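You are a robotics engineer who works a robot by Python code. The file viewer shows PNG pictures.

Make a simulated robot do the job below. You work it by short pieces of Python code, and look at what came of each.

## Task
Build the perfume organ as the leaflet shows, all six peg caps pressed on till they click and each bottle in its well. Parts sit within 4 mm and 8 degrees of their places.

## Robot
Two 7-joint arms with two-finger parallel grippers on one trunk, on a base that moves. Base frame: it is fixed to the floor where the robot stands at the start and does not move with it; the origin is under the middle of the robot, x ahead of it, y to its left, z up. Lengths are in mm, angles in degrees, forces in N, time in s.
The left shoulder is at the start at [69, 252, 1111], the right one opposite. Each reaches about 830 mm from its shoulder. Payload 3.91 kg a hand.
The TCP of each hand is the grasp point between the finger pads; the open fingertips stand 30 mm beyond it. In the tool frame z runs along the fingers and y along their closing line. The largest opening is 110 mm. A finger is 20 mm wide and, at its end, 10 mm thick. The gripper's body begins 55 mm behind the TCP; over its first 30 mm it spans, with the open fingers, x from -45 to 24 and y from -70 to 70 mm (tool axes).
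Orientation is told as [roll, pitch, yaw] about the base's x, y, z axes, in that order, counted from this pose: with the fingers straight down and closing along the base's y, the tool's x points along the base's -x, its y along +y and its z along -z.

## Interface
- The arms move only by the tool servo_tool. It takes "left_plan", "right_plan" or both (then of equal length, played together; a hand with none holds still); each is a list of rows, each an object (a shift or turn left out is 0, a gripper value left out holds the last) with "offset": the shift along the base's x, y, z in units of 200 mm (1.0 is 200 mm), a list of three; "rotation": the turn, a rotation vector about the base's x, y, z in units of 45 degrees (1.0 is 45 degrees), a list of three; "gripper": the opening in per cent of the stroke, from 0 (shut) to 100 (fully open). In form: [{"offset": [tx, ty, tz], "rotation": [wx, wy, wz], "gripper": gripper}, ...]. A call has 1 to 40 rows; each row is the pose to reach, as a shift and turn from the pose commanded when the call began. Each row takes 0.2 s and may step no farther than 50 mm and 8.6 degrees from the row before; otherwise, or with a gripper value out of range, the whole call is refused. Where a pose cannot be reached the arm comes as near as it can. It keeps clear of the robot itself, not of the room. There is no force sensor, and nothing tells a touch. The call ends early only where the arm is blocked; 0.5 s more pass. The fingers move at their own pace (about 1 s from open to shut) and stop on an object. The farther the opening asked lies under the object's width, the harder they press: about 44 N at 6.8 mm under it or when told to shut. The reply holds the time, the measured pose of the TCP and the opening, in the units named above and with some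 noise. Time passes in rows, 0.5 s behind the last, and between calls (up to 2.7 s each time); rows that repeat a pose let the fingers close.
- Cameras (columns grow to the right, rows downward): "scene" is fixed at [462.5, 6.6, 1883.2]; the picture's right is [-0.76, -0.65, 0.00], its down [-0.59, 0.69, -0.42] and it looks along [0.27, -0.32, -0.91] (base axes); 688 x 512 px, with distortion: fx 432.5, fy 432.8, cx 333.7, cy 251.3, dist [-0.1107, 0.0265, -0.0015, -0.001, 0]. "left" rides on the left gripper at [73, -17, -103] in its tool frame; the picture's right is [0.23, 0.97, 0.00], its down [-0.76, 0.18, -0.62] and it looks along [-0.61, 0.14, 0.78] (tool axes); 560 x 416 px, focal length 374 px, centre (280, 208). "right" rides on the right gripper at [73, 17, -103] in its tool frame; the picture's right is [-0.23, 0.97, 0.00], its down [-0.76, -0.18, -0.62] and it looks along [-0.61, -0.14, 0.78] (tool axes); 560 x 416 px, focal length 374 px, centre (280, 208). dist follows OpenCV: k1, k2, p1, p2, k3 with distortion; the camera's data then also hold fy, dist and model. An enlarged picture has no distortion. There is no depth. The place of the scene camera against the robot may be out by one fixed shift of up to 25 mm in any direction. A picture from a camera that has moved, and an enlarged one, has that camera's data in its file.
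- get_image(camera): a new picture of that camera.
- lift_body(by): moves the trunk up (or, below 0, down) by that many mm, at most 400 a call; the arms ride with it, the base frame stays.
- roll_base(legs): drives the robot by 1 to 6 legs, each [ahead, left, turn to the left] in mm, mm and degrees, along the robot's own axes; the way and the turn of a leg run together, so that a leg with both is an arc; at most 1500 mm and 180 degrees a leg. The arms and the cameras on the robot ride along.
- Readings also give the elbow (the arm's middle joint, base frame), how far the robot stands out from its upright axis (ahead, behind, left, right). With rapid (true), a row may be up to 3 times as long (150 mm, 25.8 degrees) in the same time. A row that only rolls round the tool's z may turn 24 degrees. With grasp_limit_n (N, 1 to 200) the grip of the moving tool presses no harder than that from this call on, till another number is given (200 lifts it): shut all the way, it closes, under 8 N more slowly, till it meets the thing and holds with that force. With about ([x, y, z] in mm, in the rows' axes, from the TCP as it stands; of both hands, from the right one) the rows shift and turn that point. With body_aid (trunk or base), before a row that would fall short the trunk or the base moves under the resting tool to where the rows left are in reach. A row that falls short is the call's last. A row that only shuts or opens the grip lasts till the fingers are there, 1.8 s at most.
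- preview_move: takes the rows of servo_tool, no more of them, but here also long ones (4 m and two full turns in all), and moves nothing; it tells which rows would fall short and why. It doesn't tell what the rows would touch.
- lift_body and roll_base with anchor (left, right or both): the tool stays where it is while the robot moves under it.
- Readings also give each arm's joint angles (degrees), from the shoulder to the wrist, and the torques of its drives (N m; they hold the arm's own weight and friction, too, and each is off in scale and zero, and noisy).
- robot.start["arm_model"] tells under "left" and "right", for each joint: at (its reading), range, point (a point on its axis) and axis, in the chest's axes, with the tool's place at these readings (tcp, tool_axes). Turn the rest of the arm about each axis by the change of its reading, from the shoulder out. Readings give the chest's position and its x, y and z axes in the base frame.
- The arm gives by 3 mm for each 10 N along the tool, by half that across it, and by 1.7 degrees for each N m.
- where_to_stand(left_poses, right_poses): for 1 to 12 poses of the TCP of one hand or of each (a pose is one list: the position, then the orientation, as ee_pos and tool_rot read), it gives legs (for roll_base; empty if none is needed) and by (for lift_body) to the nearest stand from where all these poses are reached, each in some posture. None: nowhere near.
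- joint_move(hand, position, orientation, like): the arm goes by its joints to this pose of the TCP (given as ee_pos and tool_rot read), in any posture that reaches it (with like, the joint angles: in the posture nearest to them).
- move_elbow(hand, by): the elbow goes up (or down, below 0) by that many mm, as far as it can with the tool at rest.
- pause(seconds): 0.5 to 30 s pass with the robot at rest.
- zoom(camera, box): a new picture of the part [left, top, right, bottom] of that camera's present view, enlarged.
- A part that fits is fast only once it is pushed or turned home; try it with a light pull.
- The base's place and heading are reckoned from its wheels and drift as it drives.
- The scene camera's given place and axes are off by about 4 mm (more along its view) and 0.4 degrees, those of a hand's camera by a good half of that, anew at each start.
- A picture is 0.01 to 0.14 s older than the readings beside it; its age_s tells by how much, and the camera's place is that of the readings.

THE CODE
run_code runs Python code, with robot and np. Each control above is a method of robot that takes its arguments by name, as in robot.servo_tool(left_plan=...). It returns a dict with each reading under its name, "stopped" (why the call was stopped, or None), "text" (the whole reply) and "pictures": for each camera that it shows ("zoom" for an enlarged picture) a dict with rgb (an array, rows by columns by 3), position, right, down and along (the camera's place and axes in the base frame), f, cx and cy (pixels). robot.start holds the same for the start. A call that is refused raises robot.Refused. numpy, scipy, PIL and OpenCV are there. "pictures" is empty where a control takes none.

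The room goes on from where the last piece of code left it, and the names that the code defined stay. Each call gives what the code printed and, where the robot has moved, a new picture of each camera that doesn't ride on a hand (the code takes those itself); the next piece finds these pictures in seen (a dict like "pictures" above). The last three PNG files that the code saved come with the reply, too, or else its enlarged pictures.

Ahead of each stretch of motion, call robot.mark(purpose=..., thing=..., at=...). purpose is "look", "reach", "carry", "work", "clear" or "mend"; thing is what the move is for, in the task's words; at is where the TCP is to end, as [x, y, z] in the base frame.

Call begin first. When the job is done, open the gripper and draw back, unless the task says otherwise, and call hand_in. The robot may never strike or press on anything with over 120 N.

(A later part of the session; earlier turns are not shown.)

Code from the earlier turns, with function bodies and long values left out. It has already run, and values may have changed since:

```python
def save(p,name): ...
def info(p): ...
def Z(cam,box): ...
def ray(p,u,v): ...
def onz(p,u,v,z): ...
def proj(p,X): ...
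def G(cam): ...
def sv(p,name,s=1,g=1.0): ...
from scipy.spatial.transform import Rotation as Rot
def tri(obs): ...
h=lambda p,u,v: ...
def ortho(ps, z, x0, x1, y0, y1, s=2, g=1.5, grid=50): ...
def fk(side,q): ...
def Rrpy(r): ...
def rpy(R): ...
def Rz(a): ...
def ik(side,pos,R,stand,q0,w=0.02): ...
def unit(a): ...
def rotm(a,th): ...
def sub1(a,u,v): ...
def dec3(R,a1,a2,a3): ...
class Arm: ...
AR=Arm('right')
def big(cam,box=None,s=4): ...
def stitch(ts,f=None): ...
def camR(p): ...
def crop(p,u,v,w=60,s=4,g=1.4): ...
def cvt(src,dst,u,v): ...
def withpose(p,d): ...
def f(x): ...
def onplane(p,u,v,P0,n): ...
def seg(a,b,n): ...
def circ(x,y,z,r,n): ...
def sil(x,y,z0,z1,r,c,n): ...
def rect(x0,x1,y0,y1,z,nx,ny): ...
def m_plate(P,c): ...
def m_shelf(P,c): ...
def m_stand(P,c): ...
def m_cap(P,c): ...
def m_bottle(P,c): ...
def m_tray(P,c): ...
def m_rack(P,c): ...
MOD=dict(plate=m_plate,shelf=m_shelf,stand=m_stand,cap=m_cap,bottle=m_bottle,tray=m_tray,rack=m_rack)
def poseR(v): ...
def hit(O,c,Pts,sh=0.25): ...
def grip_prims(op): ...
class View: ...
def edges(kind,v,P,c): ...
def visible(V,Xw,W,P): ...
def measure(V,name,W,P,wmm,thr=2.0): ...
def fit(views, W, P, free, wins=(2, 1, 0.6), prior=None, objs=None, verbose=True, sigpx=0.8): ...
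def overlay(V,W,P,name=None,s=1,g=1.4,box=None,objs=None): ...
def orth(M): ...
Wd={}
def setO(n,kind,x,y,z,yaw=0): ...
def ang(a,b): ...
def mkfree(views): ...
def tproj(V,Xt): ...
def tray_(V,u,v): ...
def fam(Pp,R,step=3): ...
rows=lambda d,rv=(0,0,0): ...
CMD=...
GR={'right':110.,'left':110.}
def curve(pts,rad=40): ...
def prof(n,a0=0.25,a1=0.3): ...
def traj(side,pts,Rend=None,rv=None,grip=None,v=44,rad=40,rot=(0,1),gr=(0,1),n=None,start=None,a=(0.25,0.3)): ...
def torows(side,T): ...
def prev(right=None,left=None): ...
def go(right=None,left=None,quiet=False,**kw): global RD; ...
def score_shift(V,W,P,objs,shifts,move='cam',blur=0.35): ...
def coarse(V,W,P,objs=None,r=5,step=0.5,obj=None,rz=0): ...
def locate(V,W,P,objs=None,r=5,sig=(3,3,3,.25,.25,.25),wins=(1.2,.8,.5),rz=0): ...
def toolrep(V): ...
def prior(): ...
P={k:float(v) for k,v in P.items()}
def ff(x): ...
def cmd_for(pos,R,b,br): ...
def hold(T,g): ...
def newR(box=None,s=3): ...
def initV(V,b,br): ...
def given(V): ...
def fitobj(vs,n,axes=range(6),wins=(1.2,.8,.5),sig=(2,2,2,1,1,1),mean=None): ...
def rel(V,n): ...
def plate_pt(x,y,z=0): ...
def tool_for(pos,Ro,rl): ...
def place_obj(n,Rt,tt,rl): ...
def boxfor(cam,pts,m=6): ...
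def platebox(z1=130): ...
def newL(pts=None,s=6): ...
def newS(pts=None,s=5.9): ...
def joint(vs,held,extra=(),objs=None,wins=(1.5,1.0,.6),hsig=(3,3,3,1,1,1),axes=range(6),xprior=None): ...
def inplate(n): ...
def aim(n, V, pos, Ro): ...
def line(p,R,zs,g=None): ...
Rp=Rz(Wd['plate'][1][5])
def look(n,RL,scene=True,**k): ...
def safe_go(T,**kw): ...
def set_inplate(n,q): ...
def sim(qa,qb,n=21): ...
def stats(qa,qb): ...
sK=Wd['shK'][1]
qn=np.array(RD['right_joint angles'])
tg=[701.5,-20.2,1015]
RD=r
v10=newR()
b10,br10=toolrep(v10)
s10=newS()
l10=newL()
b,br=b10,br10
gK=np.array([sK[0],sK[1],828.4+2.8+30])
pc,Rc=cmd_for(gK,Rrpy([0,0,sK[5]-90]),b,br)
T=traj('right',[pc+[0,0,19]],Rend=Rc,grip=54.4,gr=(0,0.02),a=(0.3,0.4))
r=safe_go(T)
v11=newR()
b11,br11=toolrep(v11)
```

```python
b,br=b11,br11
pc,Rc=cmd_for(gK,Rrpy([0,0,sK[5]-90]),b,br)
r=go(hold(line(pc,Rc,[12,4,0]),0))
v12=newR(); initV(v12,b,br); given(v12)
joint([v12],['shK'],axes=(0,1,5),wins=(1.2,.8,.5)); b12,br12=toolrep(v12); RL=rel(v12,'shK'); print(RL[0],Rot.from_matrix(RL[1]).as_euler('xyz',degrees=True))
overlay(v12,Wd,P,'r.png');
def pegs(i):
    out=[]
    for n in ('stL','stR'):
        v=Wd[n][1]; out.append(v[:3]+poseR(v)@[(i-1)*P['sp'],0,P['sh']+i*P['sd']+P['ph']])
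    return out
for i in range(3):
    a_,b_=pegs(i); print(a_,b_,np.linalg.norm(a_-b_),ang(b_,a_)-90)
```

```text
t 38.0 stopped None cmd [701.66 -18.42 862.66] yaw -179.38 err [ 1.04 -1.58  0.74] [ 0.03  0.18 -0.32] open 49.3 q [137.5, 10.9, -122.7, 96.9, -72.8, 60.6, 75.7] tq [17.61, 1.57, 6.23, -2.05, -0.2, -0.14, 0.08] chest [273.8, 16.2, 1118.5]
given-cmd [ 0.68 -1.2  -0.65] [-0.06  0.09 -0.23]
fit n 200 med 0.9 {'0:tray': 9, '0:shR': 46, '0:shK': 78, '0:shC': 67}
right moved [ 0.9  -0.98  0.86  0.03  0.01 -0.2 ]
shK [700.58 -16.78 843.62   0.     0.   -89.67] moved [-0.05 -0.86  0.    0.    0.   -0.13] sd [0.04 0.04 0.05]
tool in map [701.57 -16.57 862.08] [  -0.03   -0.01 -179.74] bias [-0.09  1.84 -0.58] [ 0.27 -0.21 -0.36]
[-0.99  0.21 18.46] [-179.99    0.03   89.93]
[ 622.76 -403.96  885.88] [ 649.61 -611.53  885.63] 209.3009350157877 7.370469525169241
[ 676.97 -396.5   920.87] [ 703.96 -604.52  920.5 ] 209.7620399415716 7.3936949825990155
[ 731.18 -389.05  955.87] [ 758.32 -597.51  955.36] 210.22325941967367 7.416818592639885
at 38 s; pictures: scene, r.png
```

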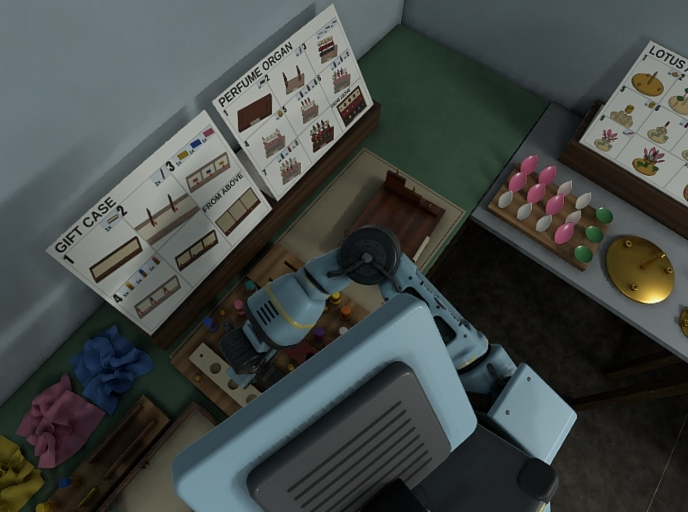

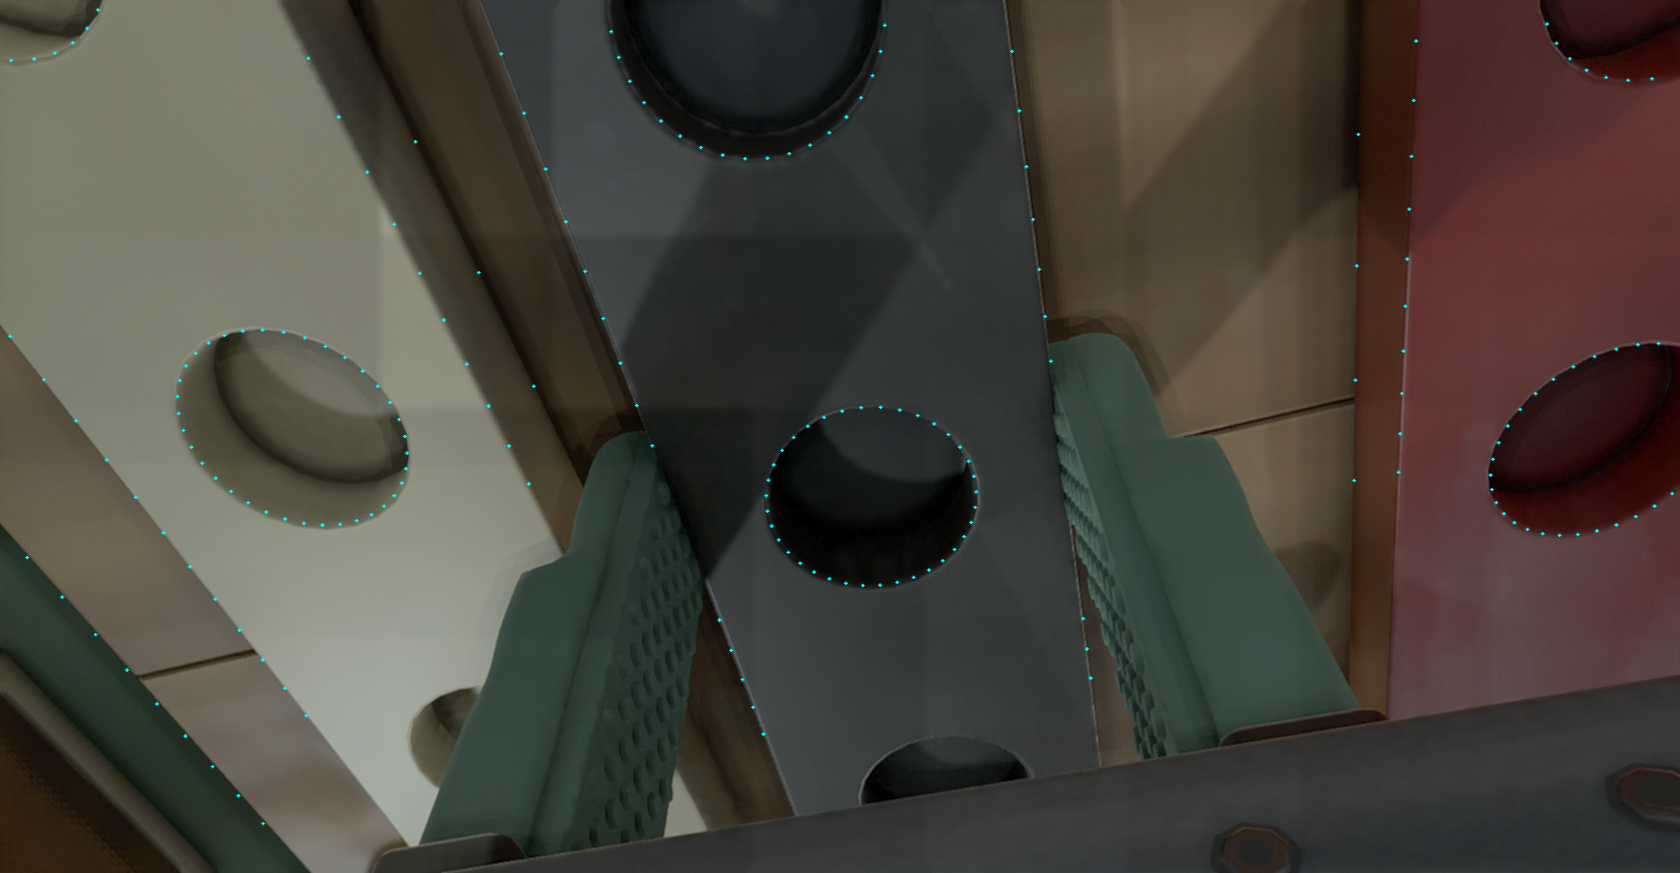

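```python
src3=r'''
def sdf(O,Q):
    D=np.full(len(Q),1e9)
    for o in O:
        if o[0]=='b':
            lo=np.array(o[1::2]); hi=np.array(o[2::2]); q=np.maximum(lo-Q,Q-hi)
        else:
            _,x,y,z0,z1,r=o; q=np.c_[np.hypot(Q[:,0]-x,Q[:,1]-y)-r,np.maximum(z0-Q[:,2],Q[:,2]-z1)]
        D=np.minimum(D,np.linalg.norm(np.maximum(q,0),axis=1)+np.minimum(q.max(1),0))
    return D
def surf(O,st=3.0):
    out=[]
    for o in O:
        if o[0]=='b':
            g=[np.linspace(o[1+2*k],o[2+2*k],max(2,int((o[2+2*k]-o[1+2*k])/st)+1)) for k in range(3)]
            A=np.stack(np.meshgrid(*[np.arange(len(x)) for x in g],indexing='ij'),-1).reshape(-1,3)
            m=((A==0)|(A==np.array([len(x)-1 for x in g]))).any(1); A=A[m]; out.append(np.stack([g[k][A[:,k]] for k in range(3)],1))
        else:
            _,x,y,z0,z1,r=o
            for z in np.linspace(z0,z1,max(2,int((z1-z0)/st)+1)): out.append(circ(x,y,z,r,24)[0])
            out.append(circ(x,y,z0,r/2,10)[0]); out.append([[x,y,z0]])
    return np.concatenate(out)
def hand_pts(op):
    o=op/2; F=[]
    for s in (1,-1):
        for (xh,th,z0,z1) in ((10,10.8,2,30),(10,14.8,-45,2),(13,22,-56,-41)):
            y=sorted([s*o,s*(o+th)]); F.append(('b',-xh,xh,y[0],y[1],z0,z1))
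    return np.concatenate([surf(F,3.5),surf([('b',-45,24,-70,70,-90,-55),('b',-56,-20,-30,30,-105,-65),('b',55,100,-8,38,-135,-88)],7)])
def clearance(T,b,held=None,RL=None,skip=(),start=None,sub=3,show=12,held_skip=()):
    prev_=start or (*CMD['right'],GR['right']); res={}
    hp=None if held is None else surf(MOD[Wd[held][0]](P,np.array([0,0,1e3]))[1],4)@RL[1].T+RL[0]
    prims={n:MOD[k](P,np.array([0,0,1e3]))[1] for n,(k,v) in Wd.items() if n!=held and n not in skip}
    for i,row in enumerate(T):
        for t in (np.arange(sub)+1)/sub:
            p=prev_[0]+(row[0]-prev_[0])*t+b; R=Rot.from_rotvec(Rot.from_matrix(row[1]@prev_[1].T).as_rotvec()*t).as_matrix()@prev_[1]
            g=prev_[2]+(row[2]-prev_[2])*t
            if held is not None and g<=0: g=RD['right_opening']
            for nm,Q in (('hand',hand_pts(g)),('held',hp)):
                if Q is None: continue
                Qw=Q@R.T+p
                for n,O in prims.items():
                    if nm=='held' and n in held_skip: continue
                    v=Wd[n][1]
                    if Wd[n][0] in('cap','bottle') and np.linalg.norm(v[:2]-p[:2])>190: continue
                    d=sdf(O,(Qw-v[:3])@poseR(v)).min()
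                    if d<res.get((nm,n),(1e9,))[0]: res[(nm,n)]=(round(float(d),1),round(float(i+t),1))
        prev_=row
    print('clearance',{f'{a}-{n}':v for (a,n),v in sorted(res.items(),key=lambda e:e[1]) if v[0]<show})
    return res
'''
open('fw3.py','w').write(src3); exec(src3)
def shelf_target(i):
    a_,b_=pegs(i); c=(a_+b_)/2; c[2]+=-P['ph']+P['ht']; return c,Rz(ang(b_,a_)-90)
c,Ro=shelf_target(0)
bp=np.array([-0.8,2.2,-1.0]); brp=np.array([0.05,0,0.0])
tt,Rt=tool_for(c+[0,0,P['ph']+8]+Rp@[-1.2,0,0],Ro,RL); pc,Rc=cmd_for(tt,Rt,bp,brp); p0=CMD['right'][0]
T=traj('right',[p0+[0,0,98],[640,-250,972],pc+[-4,20,46],pc],Rend=Rc,rot=(0.14,0.80),rad=[50,100,30],a=(0.22,0.3))
for t_ in T: print(t_[0],rpy(t_[1])[2].round())
clearance(T,bp,'shK',RL,show=25); prev(T)
```

```text
[701.66 -18.42 868.67] -179.0
[701.66 -18.42 881.3 ] -179.0
[701.66 -18.42 900.58] -179.0
[701.26 -19.89 926.38] -179.0
[697.11 -35.51 953.27] -177.0
[688.96 -66.1  962.98] -168.0
[680.34 -98.5  964.58] -160.0
[ 671.71 -130.9   966.17] -152.0
[ 663.15 -163.33  967.74] -144.0
[ 655.51 -195.98  969.17] -136.0
[ 649.1  -228.91  970.39] -128.0
[ 643.96 -262.07  971.41] -119.0
[ 640.06 -295.4   972.21] -111.0
[ 637.46 -328.86  972.81] -103.0
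[ 635.99 -362.4   973.22] -95.0
[ 634.79 -395.95  973.58] -87.0
[ 633.6  -429.2   973.95] -83.0
[ 632.55 -458.62  974.26] -83.0
[ 632.27 -482.33  968.99] -83.0
[ 633.15 -496.5   955.61] -83.0
[ 634.26 -503.14  942.4 ] -83.0
[ 635.06 -507.1   933.28] -83.0
[ 635.46 -509.14  928.6 ] -83.0
clearance {'held-tray': (0.9, 0.3), 'held-stR': (3.7, 23.0), 'held-stL': (3.7, 23.0), 'hand-tray': (5.1, 0.3), 'hand-shC': (5.4, 0.3), 'held-shC': (13.8, 1.3), 'held-c2': (16.1, 0.3), 'hand-stL': (23.6, 16.0)}
preview 23 rows: every row is in reach
at 38 s; pictures: scene
```

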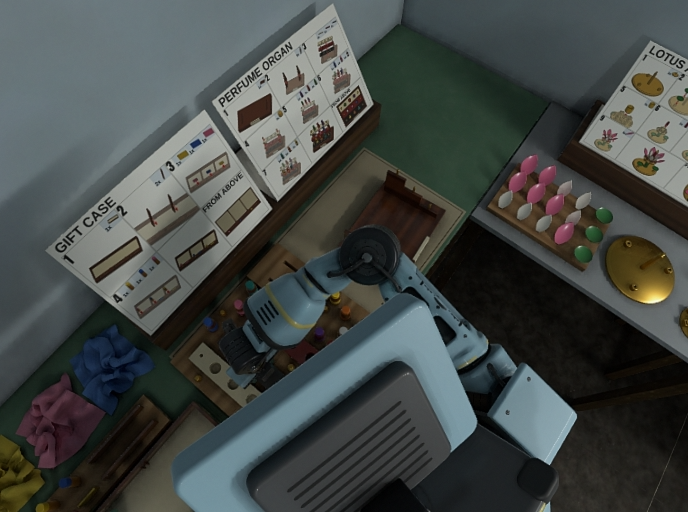

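```python
back=[(pc+[0,0,-32],Rc,0),(pc+[0,0,50],Rc,0),(np.array([660,-300,970.]),Rrpy([0,0,-130]),0),(np.array([690,-110,930.]),Rrpy([0,0,-177]),0),(np.array([726,49,862.]),Rrpy([0,0,-177]),0),(np.array([800,96,862.]),Rrpy([0,0,-177]),0),(np.array([870,-55,862.]),Rrpy([0,0,-90]),0),(np.array([863,-14,990.]),Rrpy([0,0,-90]),0)]
prev(T+back)
robot.mark(purpose='carry',thing='black shelf',at=(pc-[0,0,32]).round().tolist())
r=go(T)
b,br=bp,brp
vs=look('shK',RL,wins=(2.5,1.5,.8,.5)); b13,br13=toolrep(vs[0]); print(rel(vs[0],'shK')[0])
overlay(vs[0],Wd,P,'r.png'); overlay(vs[1],Wd,P,'l.png',s=2); overlay(vs[2],Wd,P,'s.png',s=1.6);
```

```text
preview 31 rows: every row is in reach
t 43.1 stopped None cmd [ 635.46 -509.14  928.6 ] yaw -82.70 err [ 0.64  0.44 -0.4 ] [-0.08  0.26  0.  ] open 49.3 q [144.4, 87.8, -114.0, 104.5, -88.8, 91.1, -80.6] tq [8.14, -6.5, 8.0, 0.02, -0.1, -0.08, -0.05] chest [273.3, 15.4, 1117.2]
given-cmd [-0.25 -0.27  0.11] [ 0.08  0.21 -0.12]
fit n 1965 med 0.43 
right moved [ 3.31  0.64  1.32  0.31  0.24 -0.09]
left moved [ 0.07 -0.1   0.28  0.01 -0.01 -0.03]
scene moved [-0.12  0.1   0.22 -0.01 -0.01 -0.03]
shK [ 637.65 -507.22  909.04    0.37    0.38    7.27] moved [ 2.65  0.68 -0.1   0.37  0.38 -0.1 ] sd [0.05 0.08 0.05 0.02 0.15 0.03]
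in plate [-52.96   0.08  67.43   0.37   0.38  -0.05]
tool in map [ 637.43 -505.72  928.51] [ -0.22   0.33 -82.79] bias [ 1.96  3.42 -0.08] [ 0.36  0.24 -0.09]
[-1.63  0.11 19.46]
at 43 s; pictures: scene, r.png, l.png, s.png
```

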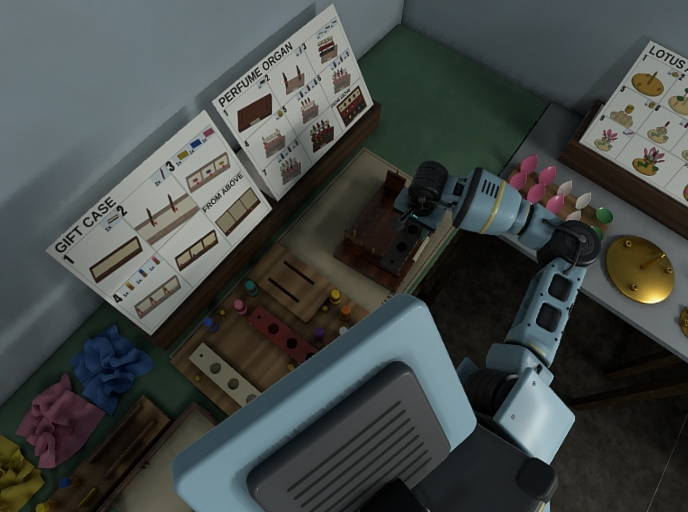

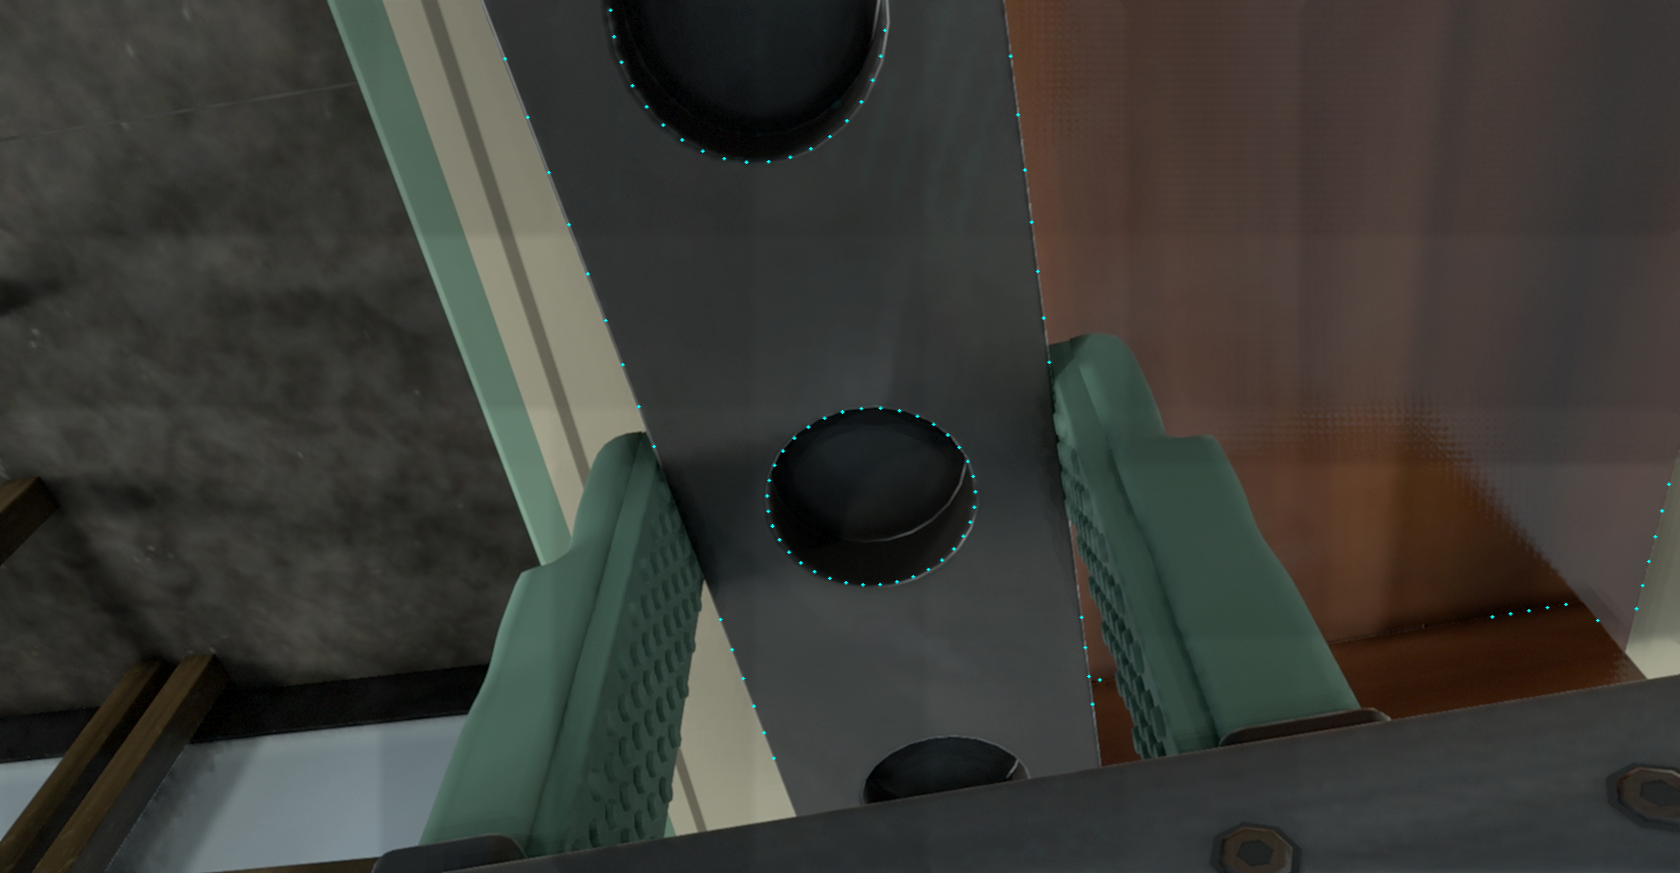

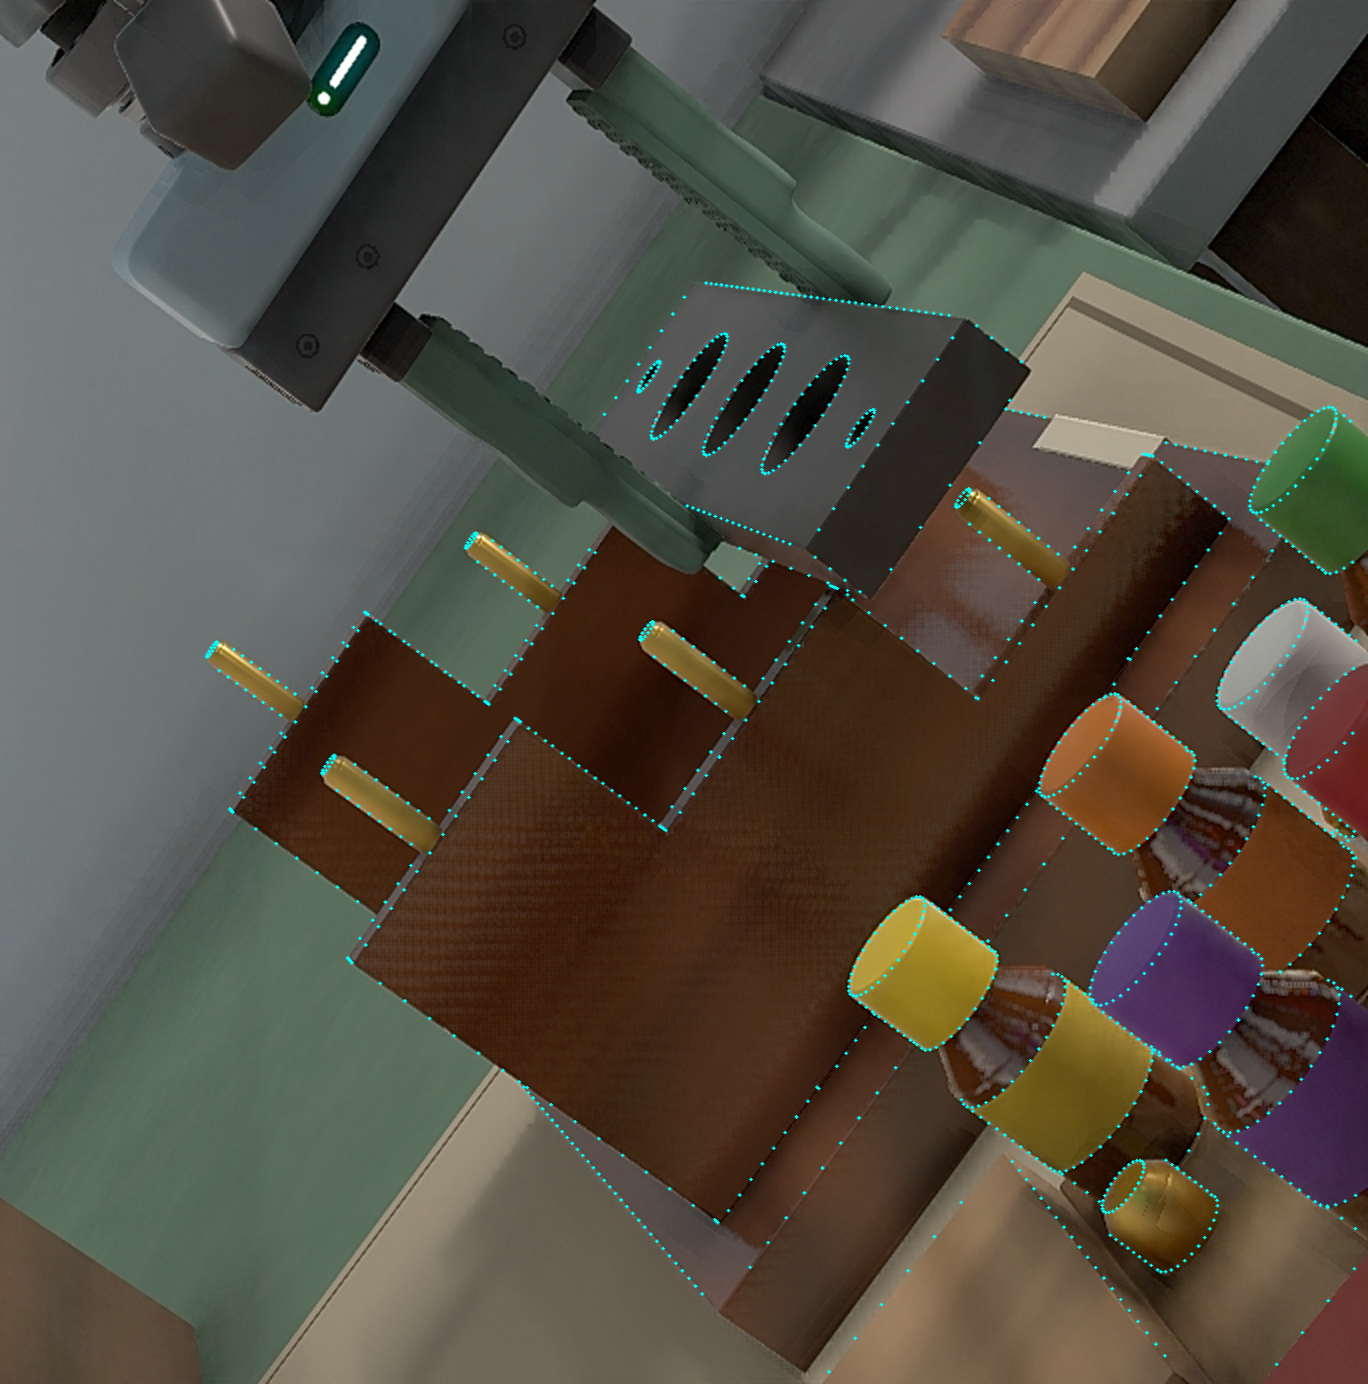

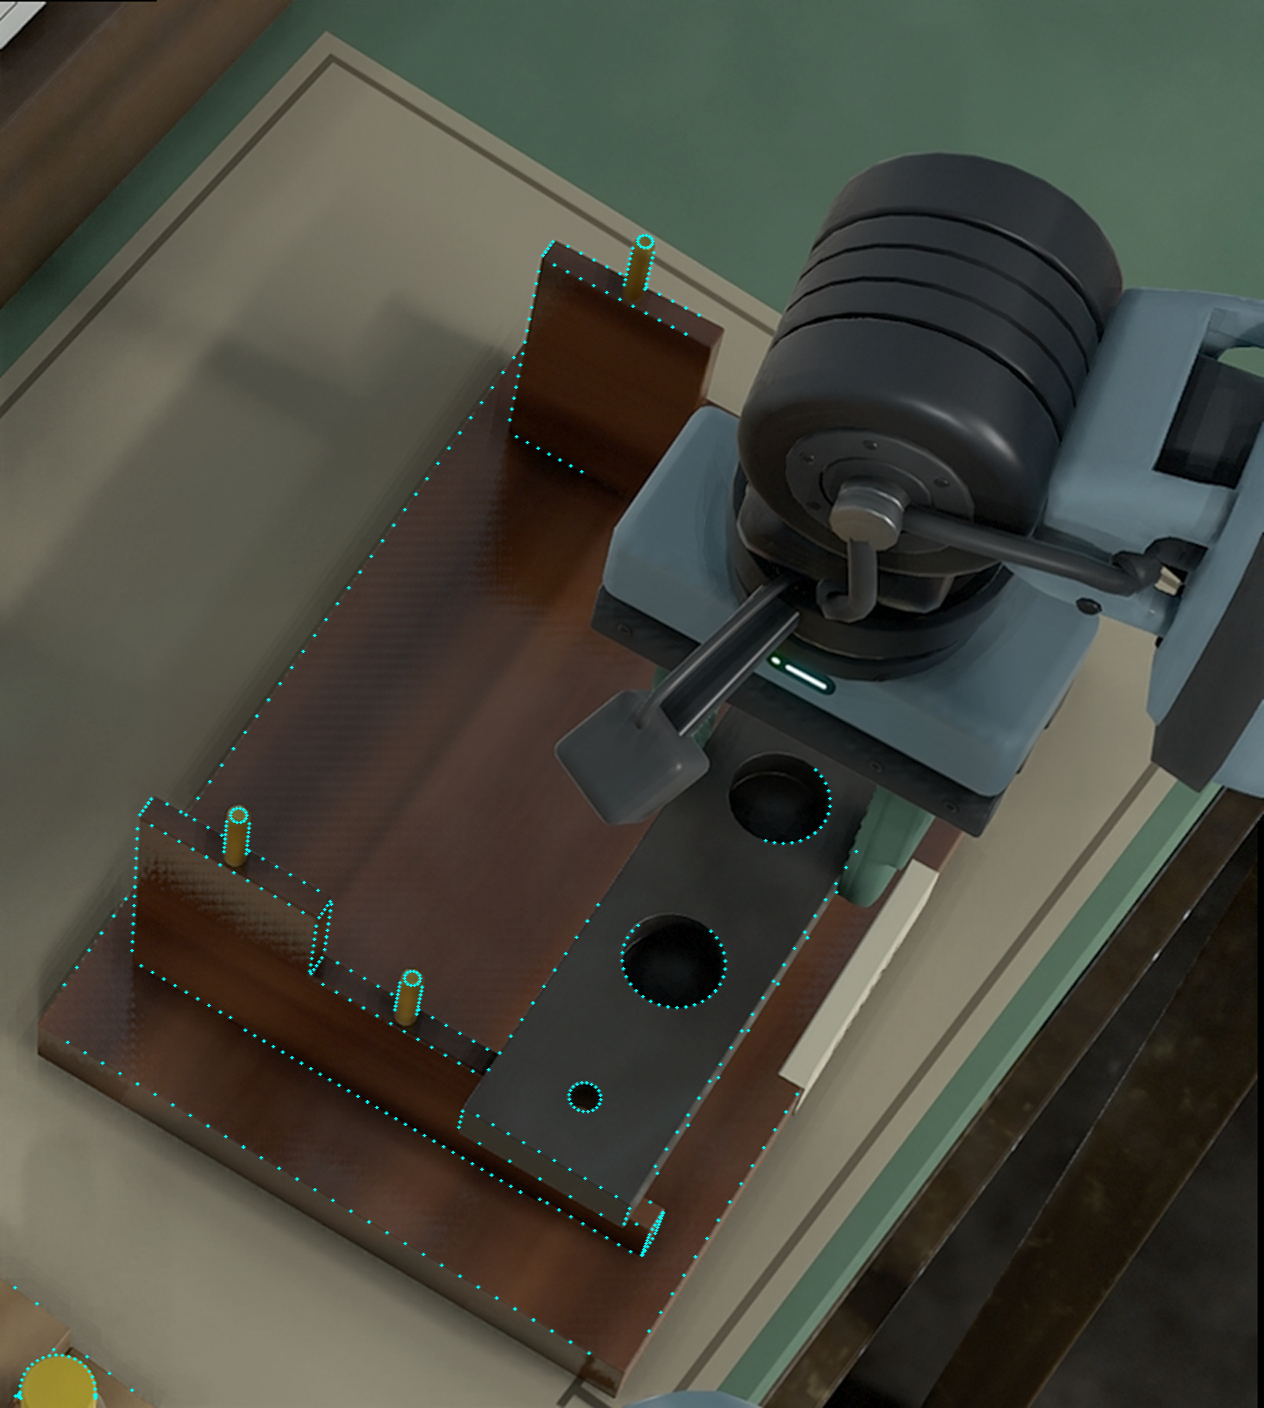

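```python
RL=rel(vs[0],'shK'); b,br=b13,br13
c,Ro=shelf_target(0)
pc,Rc=aim('shK',vs[0],c,Ro); print(pc-CMD['right'][0])
r=go(line(pc,Rc,[30.5,27.5,24,20]))
vs=look('shK',RL,wins=(2,1.2,.8,.5)); b14,br14=toolrep(vs[0]); print(Wd['shK'][1][:3]-c)
overlay(vs[1],Wd,P,'l.png',s=2);
```

```text
[ -1.61  -0.42 -32.47]
t 44.3 stopped None cmd [ 633.86 -509.56  916.13] yaw -82.60 err [ 0.14 -0.14  0.07] [-0.01  0.34 -0.1 ] open 49.3 q [143.0, 88.3, -114.6, 105.2, -90.0, 89.1, -80.4] tq [8.43, -5.71, 8.02, 0.29, -0.07, -0.07, 0.02] chest [273.3, 15.4, 1117.2]
given-cmd [-0.22  0.37  0.02] [ 0.03  0.32 -0.19]
fit n 1920 med 0.45 
right moved [ 0.11 -0.53  0.11  0.24  0.09 -0.02]
left moved [ 0.07 -0.17  0.19  0.01 -0.   -0.02]
scene moved [-0.1   0.08  0.2  -0.01 -0.01 -0.02]
shK [ 636.06 -507.85  896.25   -0.07    0.12    7.34] moved [-0.12 -0.11 -0.33 -0.07  0.12 -0.03] sd [0.05 0.08 0.06 0.02 0.15 0.03]
in plate [-54.61  -0.34  54.64  -0.07   0.12   0.02]
tool in map [ 635.74 -506.23  915.83] [  0.1    0.21 -82.71] bias [ 1.89  3.33 -0.3 ] [ 0.61  0.32 -0.11]
[-0.12 -0.11 19.67]
at 44 s; pictures: scene, l.png
```

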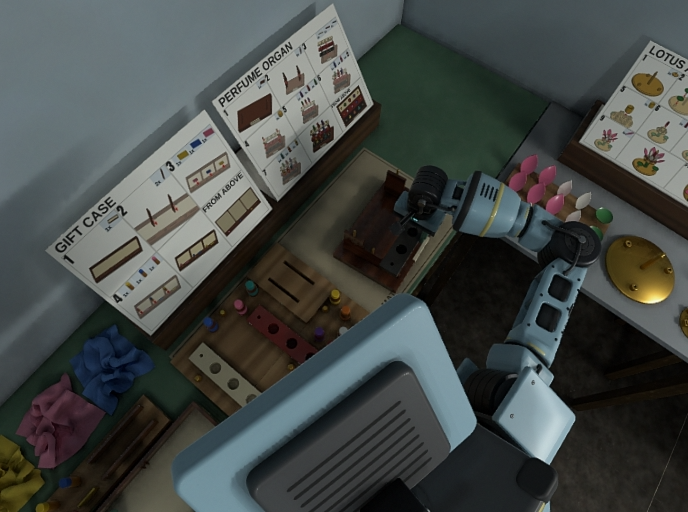

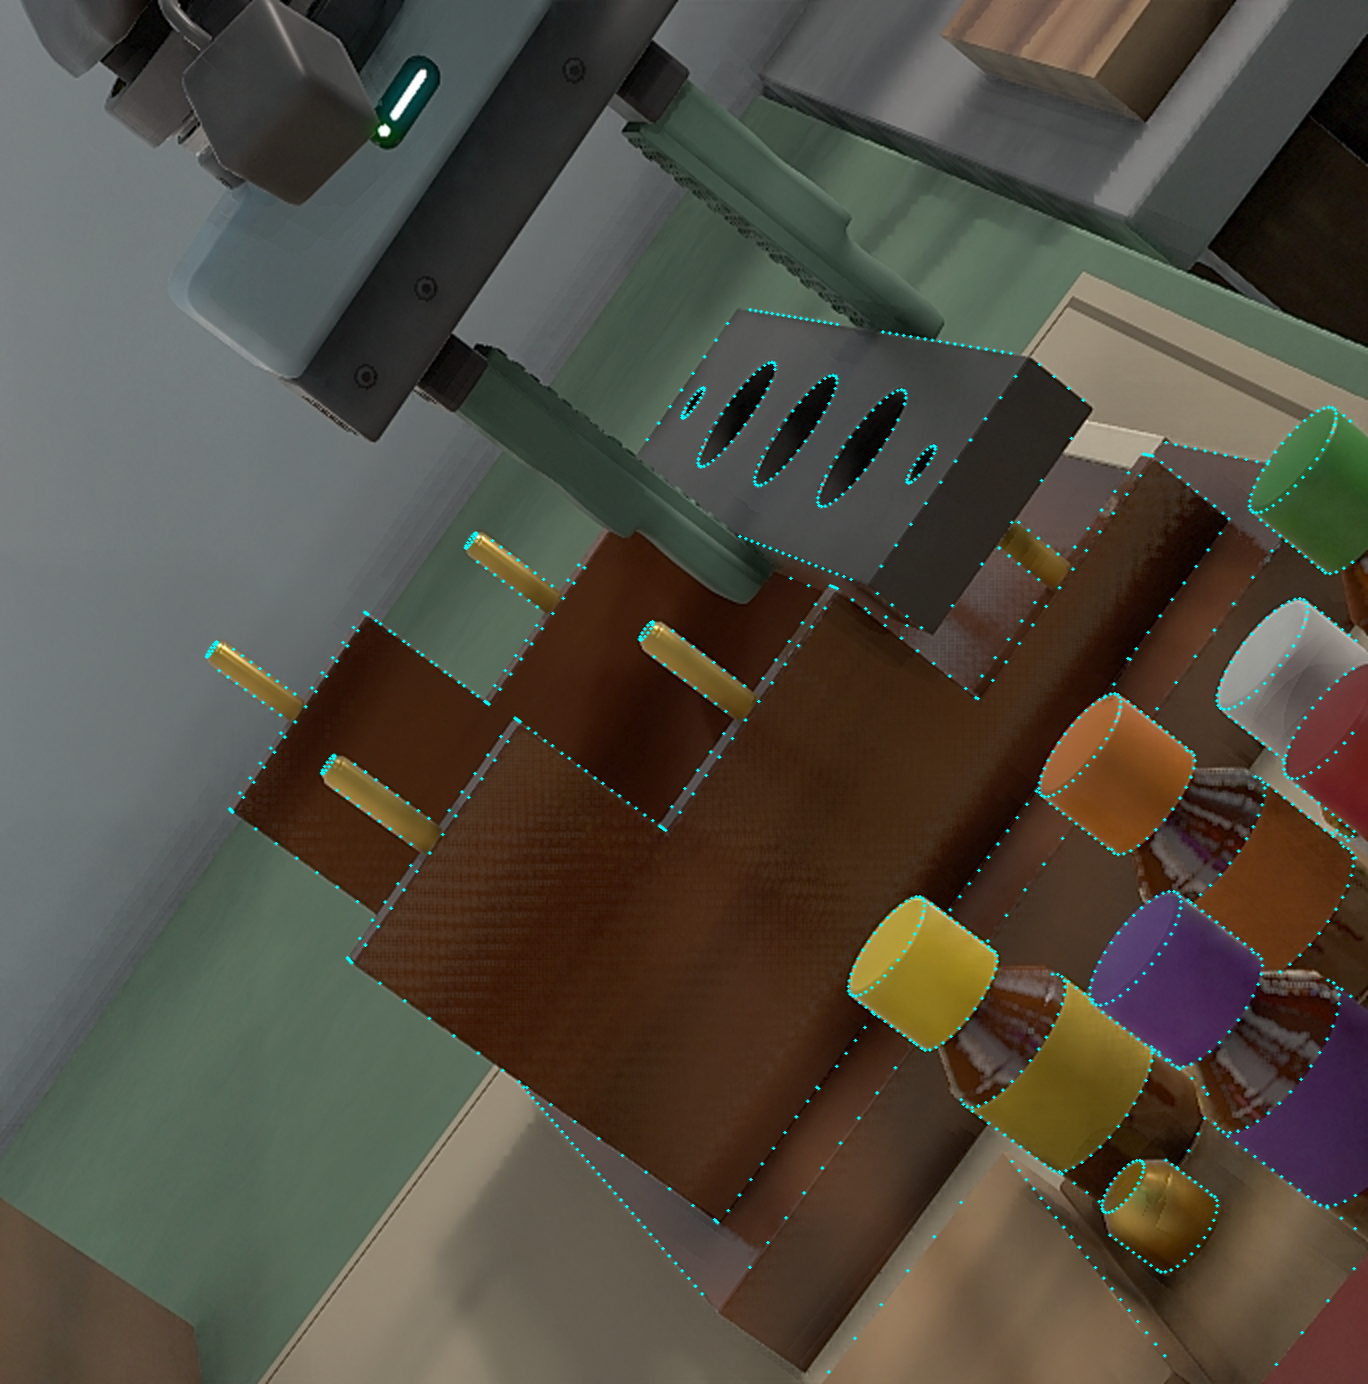

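```python
pc=CMD['right'][0]+[0.1,0.1,-19.67]; Rc=CMD['right'][1]
r=go(line(pc,Rc,[14,7,2,-0.9]))
b,br=b14,br14
vs=look('shK',RL,scene=False,wins=(1.5,.8,.5)); print(Wd['shK'][1][:3]-c)
assert abs(Wd['shK'][1][2]-c[2])<1.0
p0,R0c=CMD['right']
robot.mark(purpose='clear',thing='black shelf',at=(p0+[0,0,50]).round().tolist())
r=go([(p0+[0,0,0.3],R0c,62),(p0+[0,0,16],R0c,62),(p0+[0,0,46],R0c,62)])
sR=Wd['shR'][1]; gS=np.array([sR[0],sR[1],828.4+2.8+30])
bT=np.array([-0.3,2.2,-0.9]); brT=np.array([0.25,-0.2,-0.25])
pc,Rc=cmd_for(gS,Rrpy([0,0,sR[5]-90]),bT,brT); p0=CMD['right'][0]
T=traj('right',[[634,-400,972],[670,-190,965],pc+[0,0,70],pc],Rend=Rc,rot=(0.05,0.80),rad=[60,60,36],a=(0.2,0.3))
for t_ in T: print(t_[0],rpy(t_[1])[2].round())
clearance(T,bT,show=25); prev(T)
```

```text
t 45.3 stopped None cmd [ 633.96 -509.46  895.56] yaw -82.60 err [1.24 0.66 0.94] [-0.    0.24 -0.1 ] open 49.3 q [140.6, 88.2, -115.5, 105.0, -90.8, 85.8, -80.5] tq [6.91, -4.76, 7.05, 0.18, 0.05, -0.31, 0.0] chest [273.1, 15.4, 1117.3]
given-cmd [-0.27 -0.54  0.01] [ 0.08  0.22 -0.21]
fit n 1347 med 0.45 
right moved [ 0.43 -1.29  0.61 -0.1   0.02  0.03]
left moved [ 0.02 -0.11  0.3   0.   -0.02 -0.03]
shK [ 636.68 -508.93  877.01   -0.02    0.15    7.32] moved [ 0.51 -1.28  1.23 -0.27  0.09 -0.03] sd [0.07 1.34 0.33 0.03 0.18 0.04]
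in plate [-54.13  -1.5   35.41  -0.02   0.15   0.  ]
[ 0.5  -1.19  0.43]
t 46.6 stopped None cmd [ 633.96 -509.46  941.56] yaw -82.60 err [ 0.34  0.56 -0.86] [ 0.12  0.06 -0.2 ] open 62.1 q [143.1, 88.4, -110.2, 105.1, -88.8, 93.2, -80.5] tq [8.12, -6.37, 7.42, -0.28, 0.03, 0.01, -0.05] chest [273.3, 15.5, 1117.2]
[ 633.96 -503.51  943.21] -83.0
[ 633.96 -490.31  946.88] -83.0
[ 633.97 -469.86  952.57] -87.0
[ 634.16 -442.45  959.87] -95.0
[ 635.51 -412.94  965.64] -103.0
[ 638.17 -383.17  969.1 ] -111.0
[ 642.12 -353.35  970.23] -119.0
[ 647.09 -323.67  969.46] -127.0
[ 652.17 -294.01  968.47] -135.0
[ 657.25 -264.35  967.48] -143.0
[ 662.37 -234.71  966.25] -151.0
[ 667.76 -205.26  963.13] -159.0
[ 673.51 -176.31  957.24] -167.0
[ 679.64 -148.4   947.86] -175.0
[ 685.33 -123.8   933.2 ] -177.0
[ 688.07 -111.99  911.72] -177.0
[ 688.49 -110.16  891.91] -177.0
[ 688.49 -110.16  876.95] -177.0
[ 688.49 -110.16  867.02] -177.0
[ 688.49 -110.16  862.1 ] -177.0
clearance {'hand-tray': (2.6, 20.0), 'hand-shR': (6.0, 20.0), 'hand-c2': (16.2, 20.0), 'hand-stL': (16.8, 5.3), 'hand-rack': (17.6, 18.7), 'hand-purple': (19.6, 19.7)}
preview 20 rows: every row is in reach
at 47 s; pictures: scene, 437_zoom.png, 438_zoom.png, 439_zoom.png
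```

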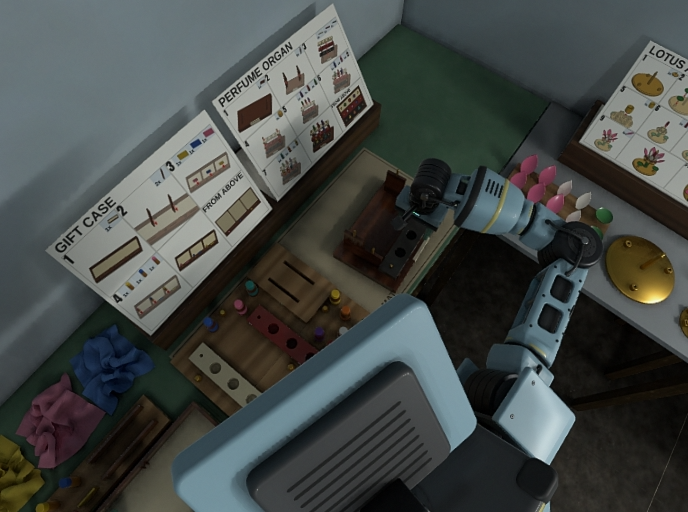

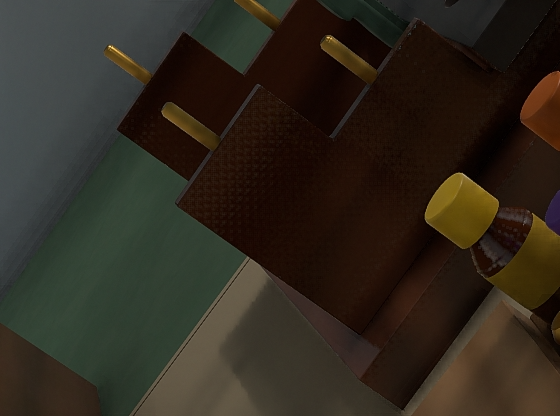

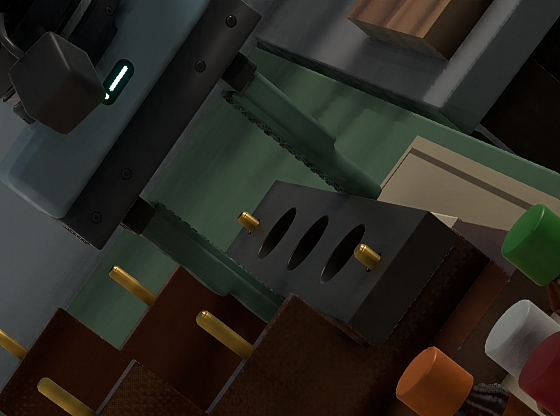

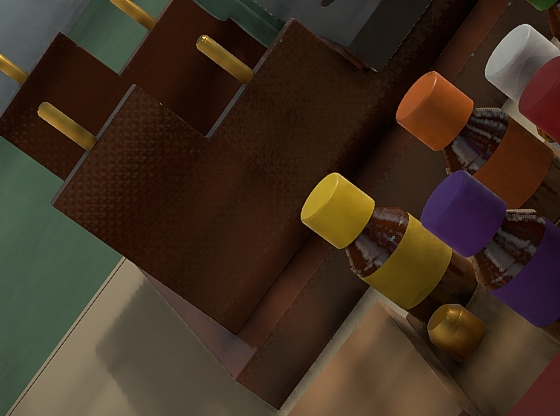

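```python
set_inplate('shK',[-54.4,-0.3,35.0,0,0,0])
robot.mark(purpose='reach',thing='red shelf',at=pc.round().tolist())
r=go(T)
b,br=bT,brT
v15=newR(); initV(v15,b,br); given(v15)
locate(v15,Wd,P,r=3,rz=2); b15,br15=toolrep(v15); rl=rel(v15,'shR'); print(rl[0],Rot.from_matrix(rl[1]).as_euler('xyz',degrees=True))
overlay(v15,Wd,P,'r.png');
l15=newL(); s15=newS(); l15.occ=[(*v15.tool(),62)]; sv(s15.p,'s.png',1.3,1.5); overlay(l15,Wd,P,'l.png',s=1.5);
```

```text
t 51.0 stopped None cmd [ 688.49 -110.16  862.1 ] yaw -177.12 err [0.51 0.46 0.2 ] [0.04 0.09 0.12] open 62.1 q [131.1, 29.8, -116.0, 108.5, -85.4, 68.3, 72.4] tq [16.54, 0.04, 7.08, -0.46, -0.14, -0.03, 0.01] chest [272.6, 15.7, 1123.2]
given-cmd [-0.84 -0.2   0.12] [0.   0.01 0.02]
fit n 128 med 0.89 {'0:rack': 6, '0:shR': 88, '0:shC': 10, '0:c2': 24}
coarse (array([ 0.09,  0.49, -0.  ]), 8.85, 3.51) d [-0.1   1.17 -0.12 -0.16 -0.    0.26] sd [0.2  0.11 0.18 0.05 0.1  0.03]
tool in map [ 688.05 -107.44  861.05] [   0.16   -0.   -177.12] bias [-0.44  2.72 -1.05] [ 0.09 -0.2   0.01]
[ 0.12  0.48 17.43] [-180.     -0.16   90.26]
at 51 s; pictures: scene, r.png, s.png, l.png
```

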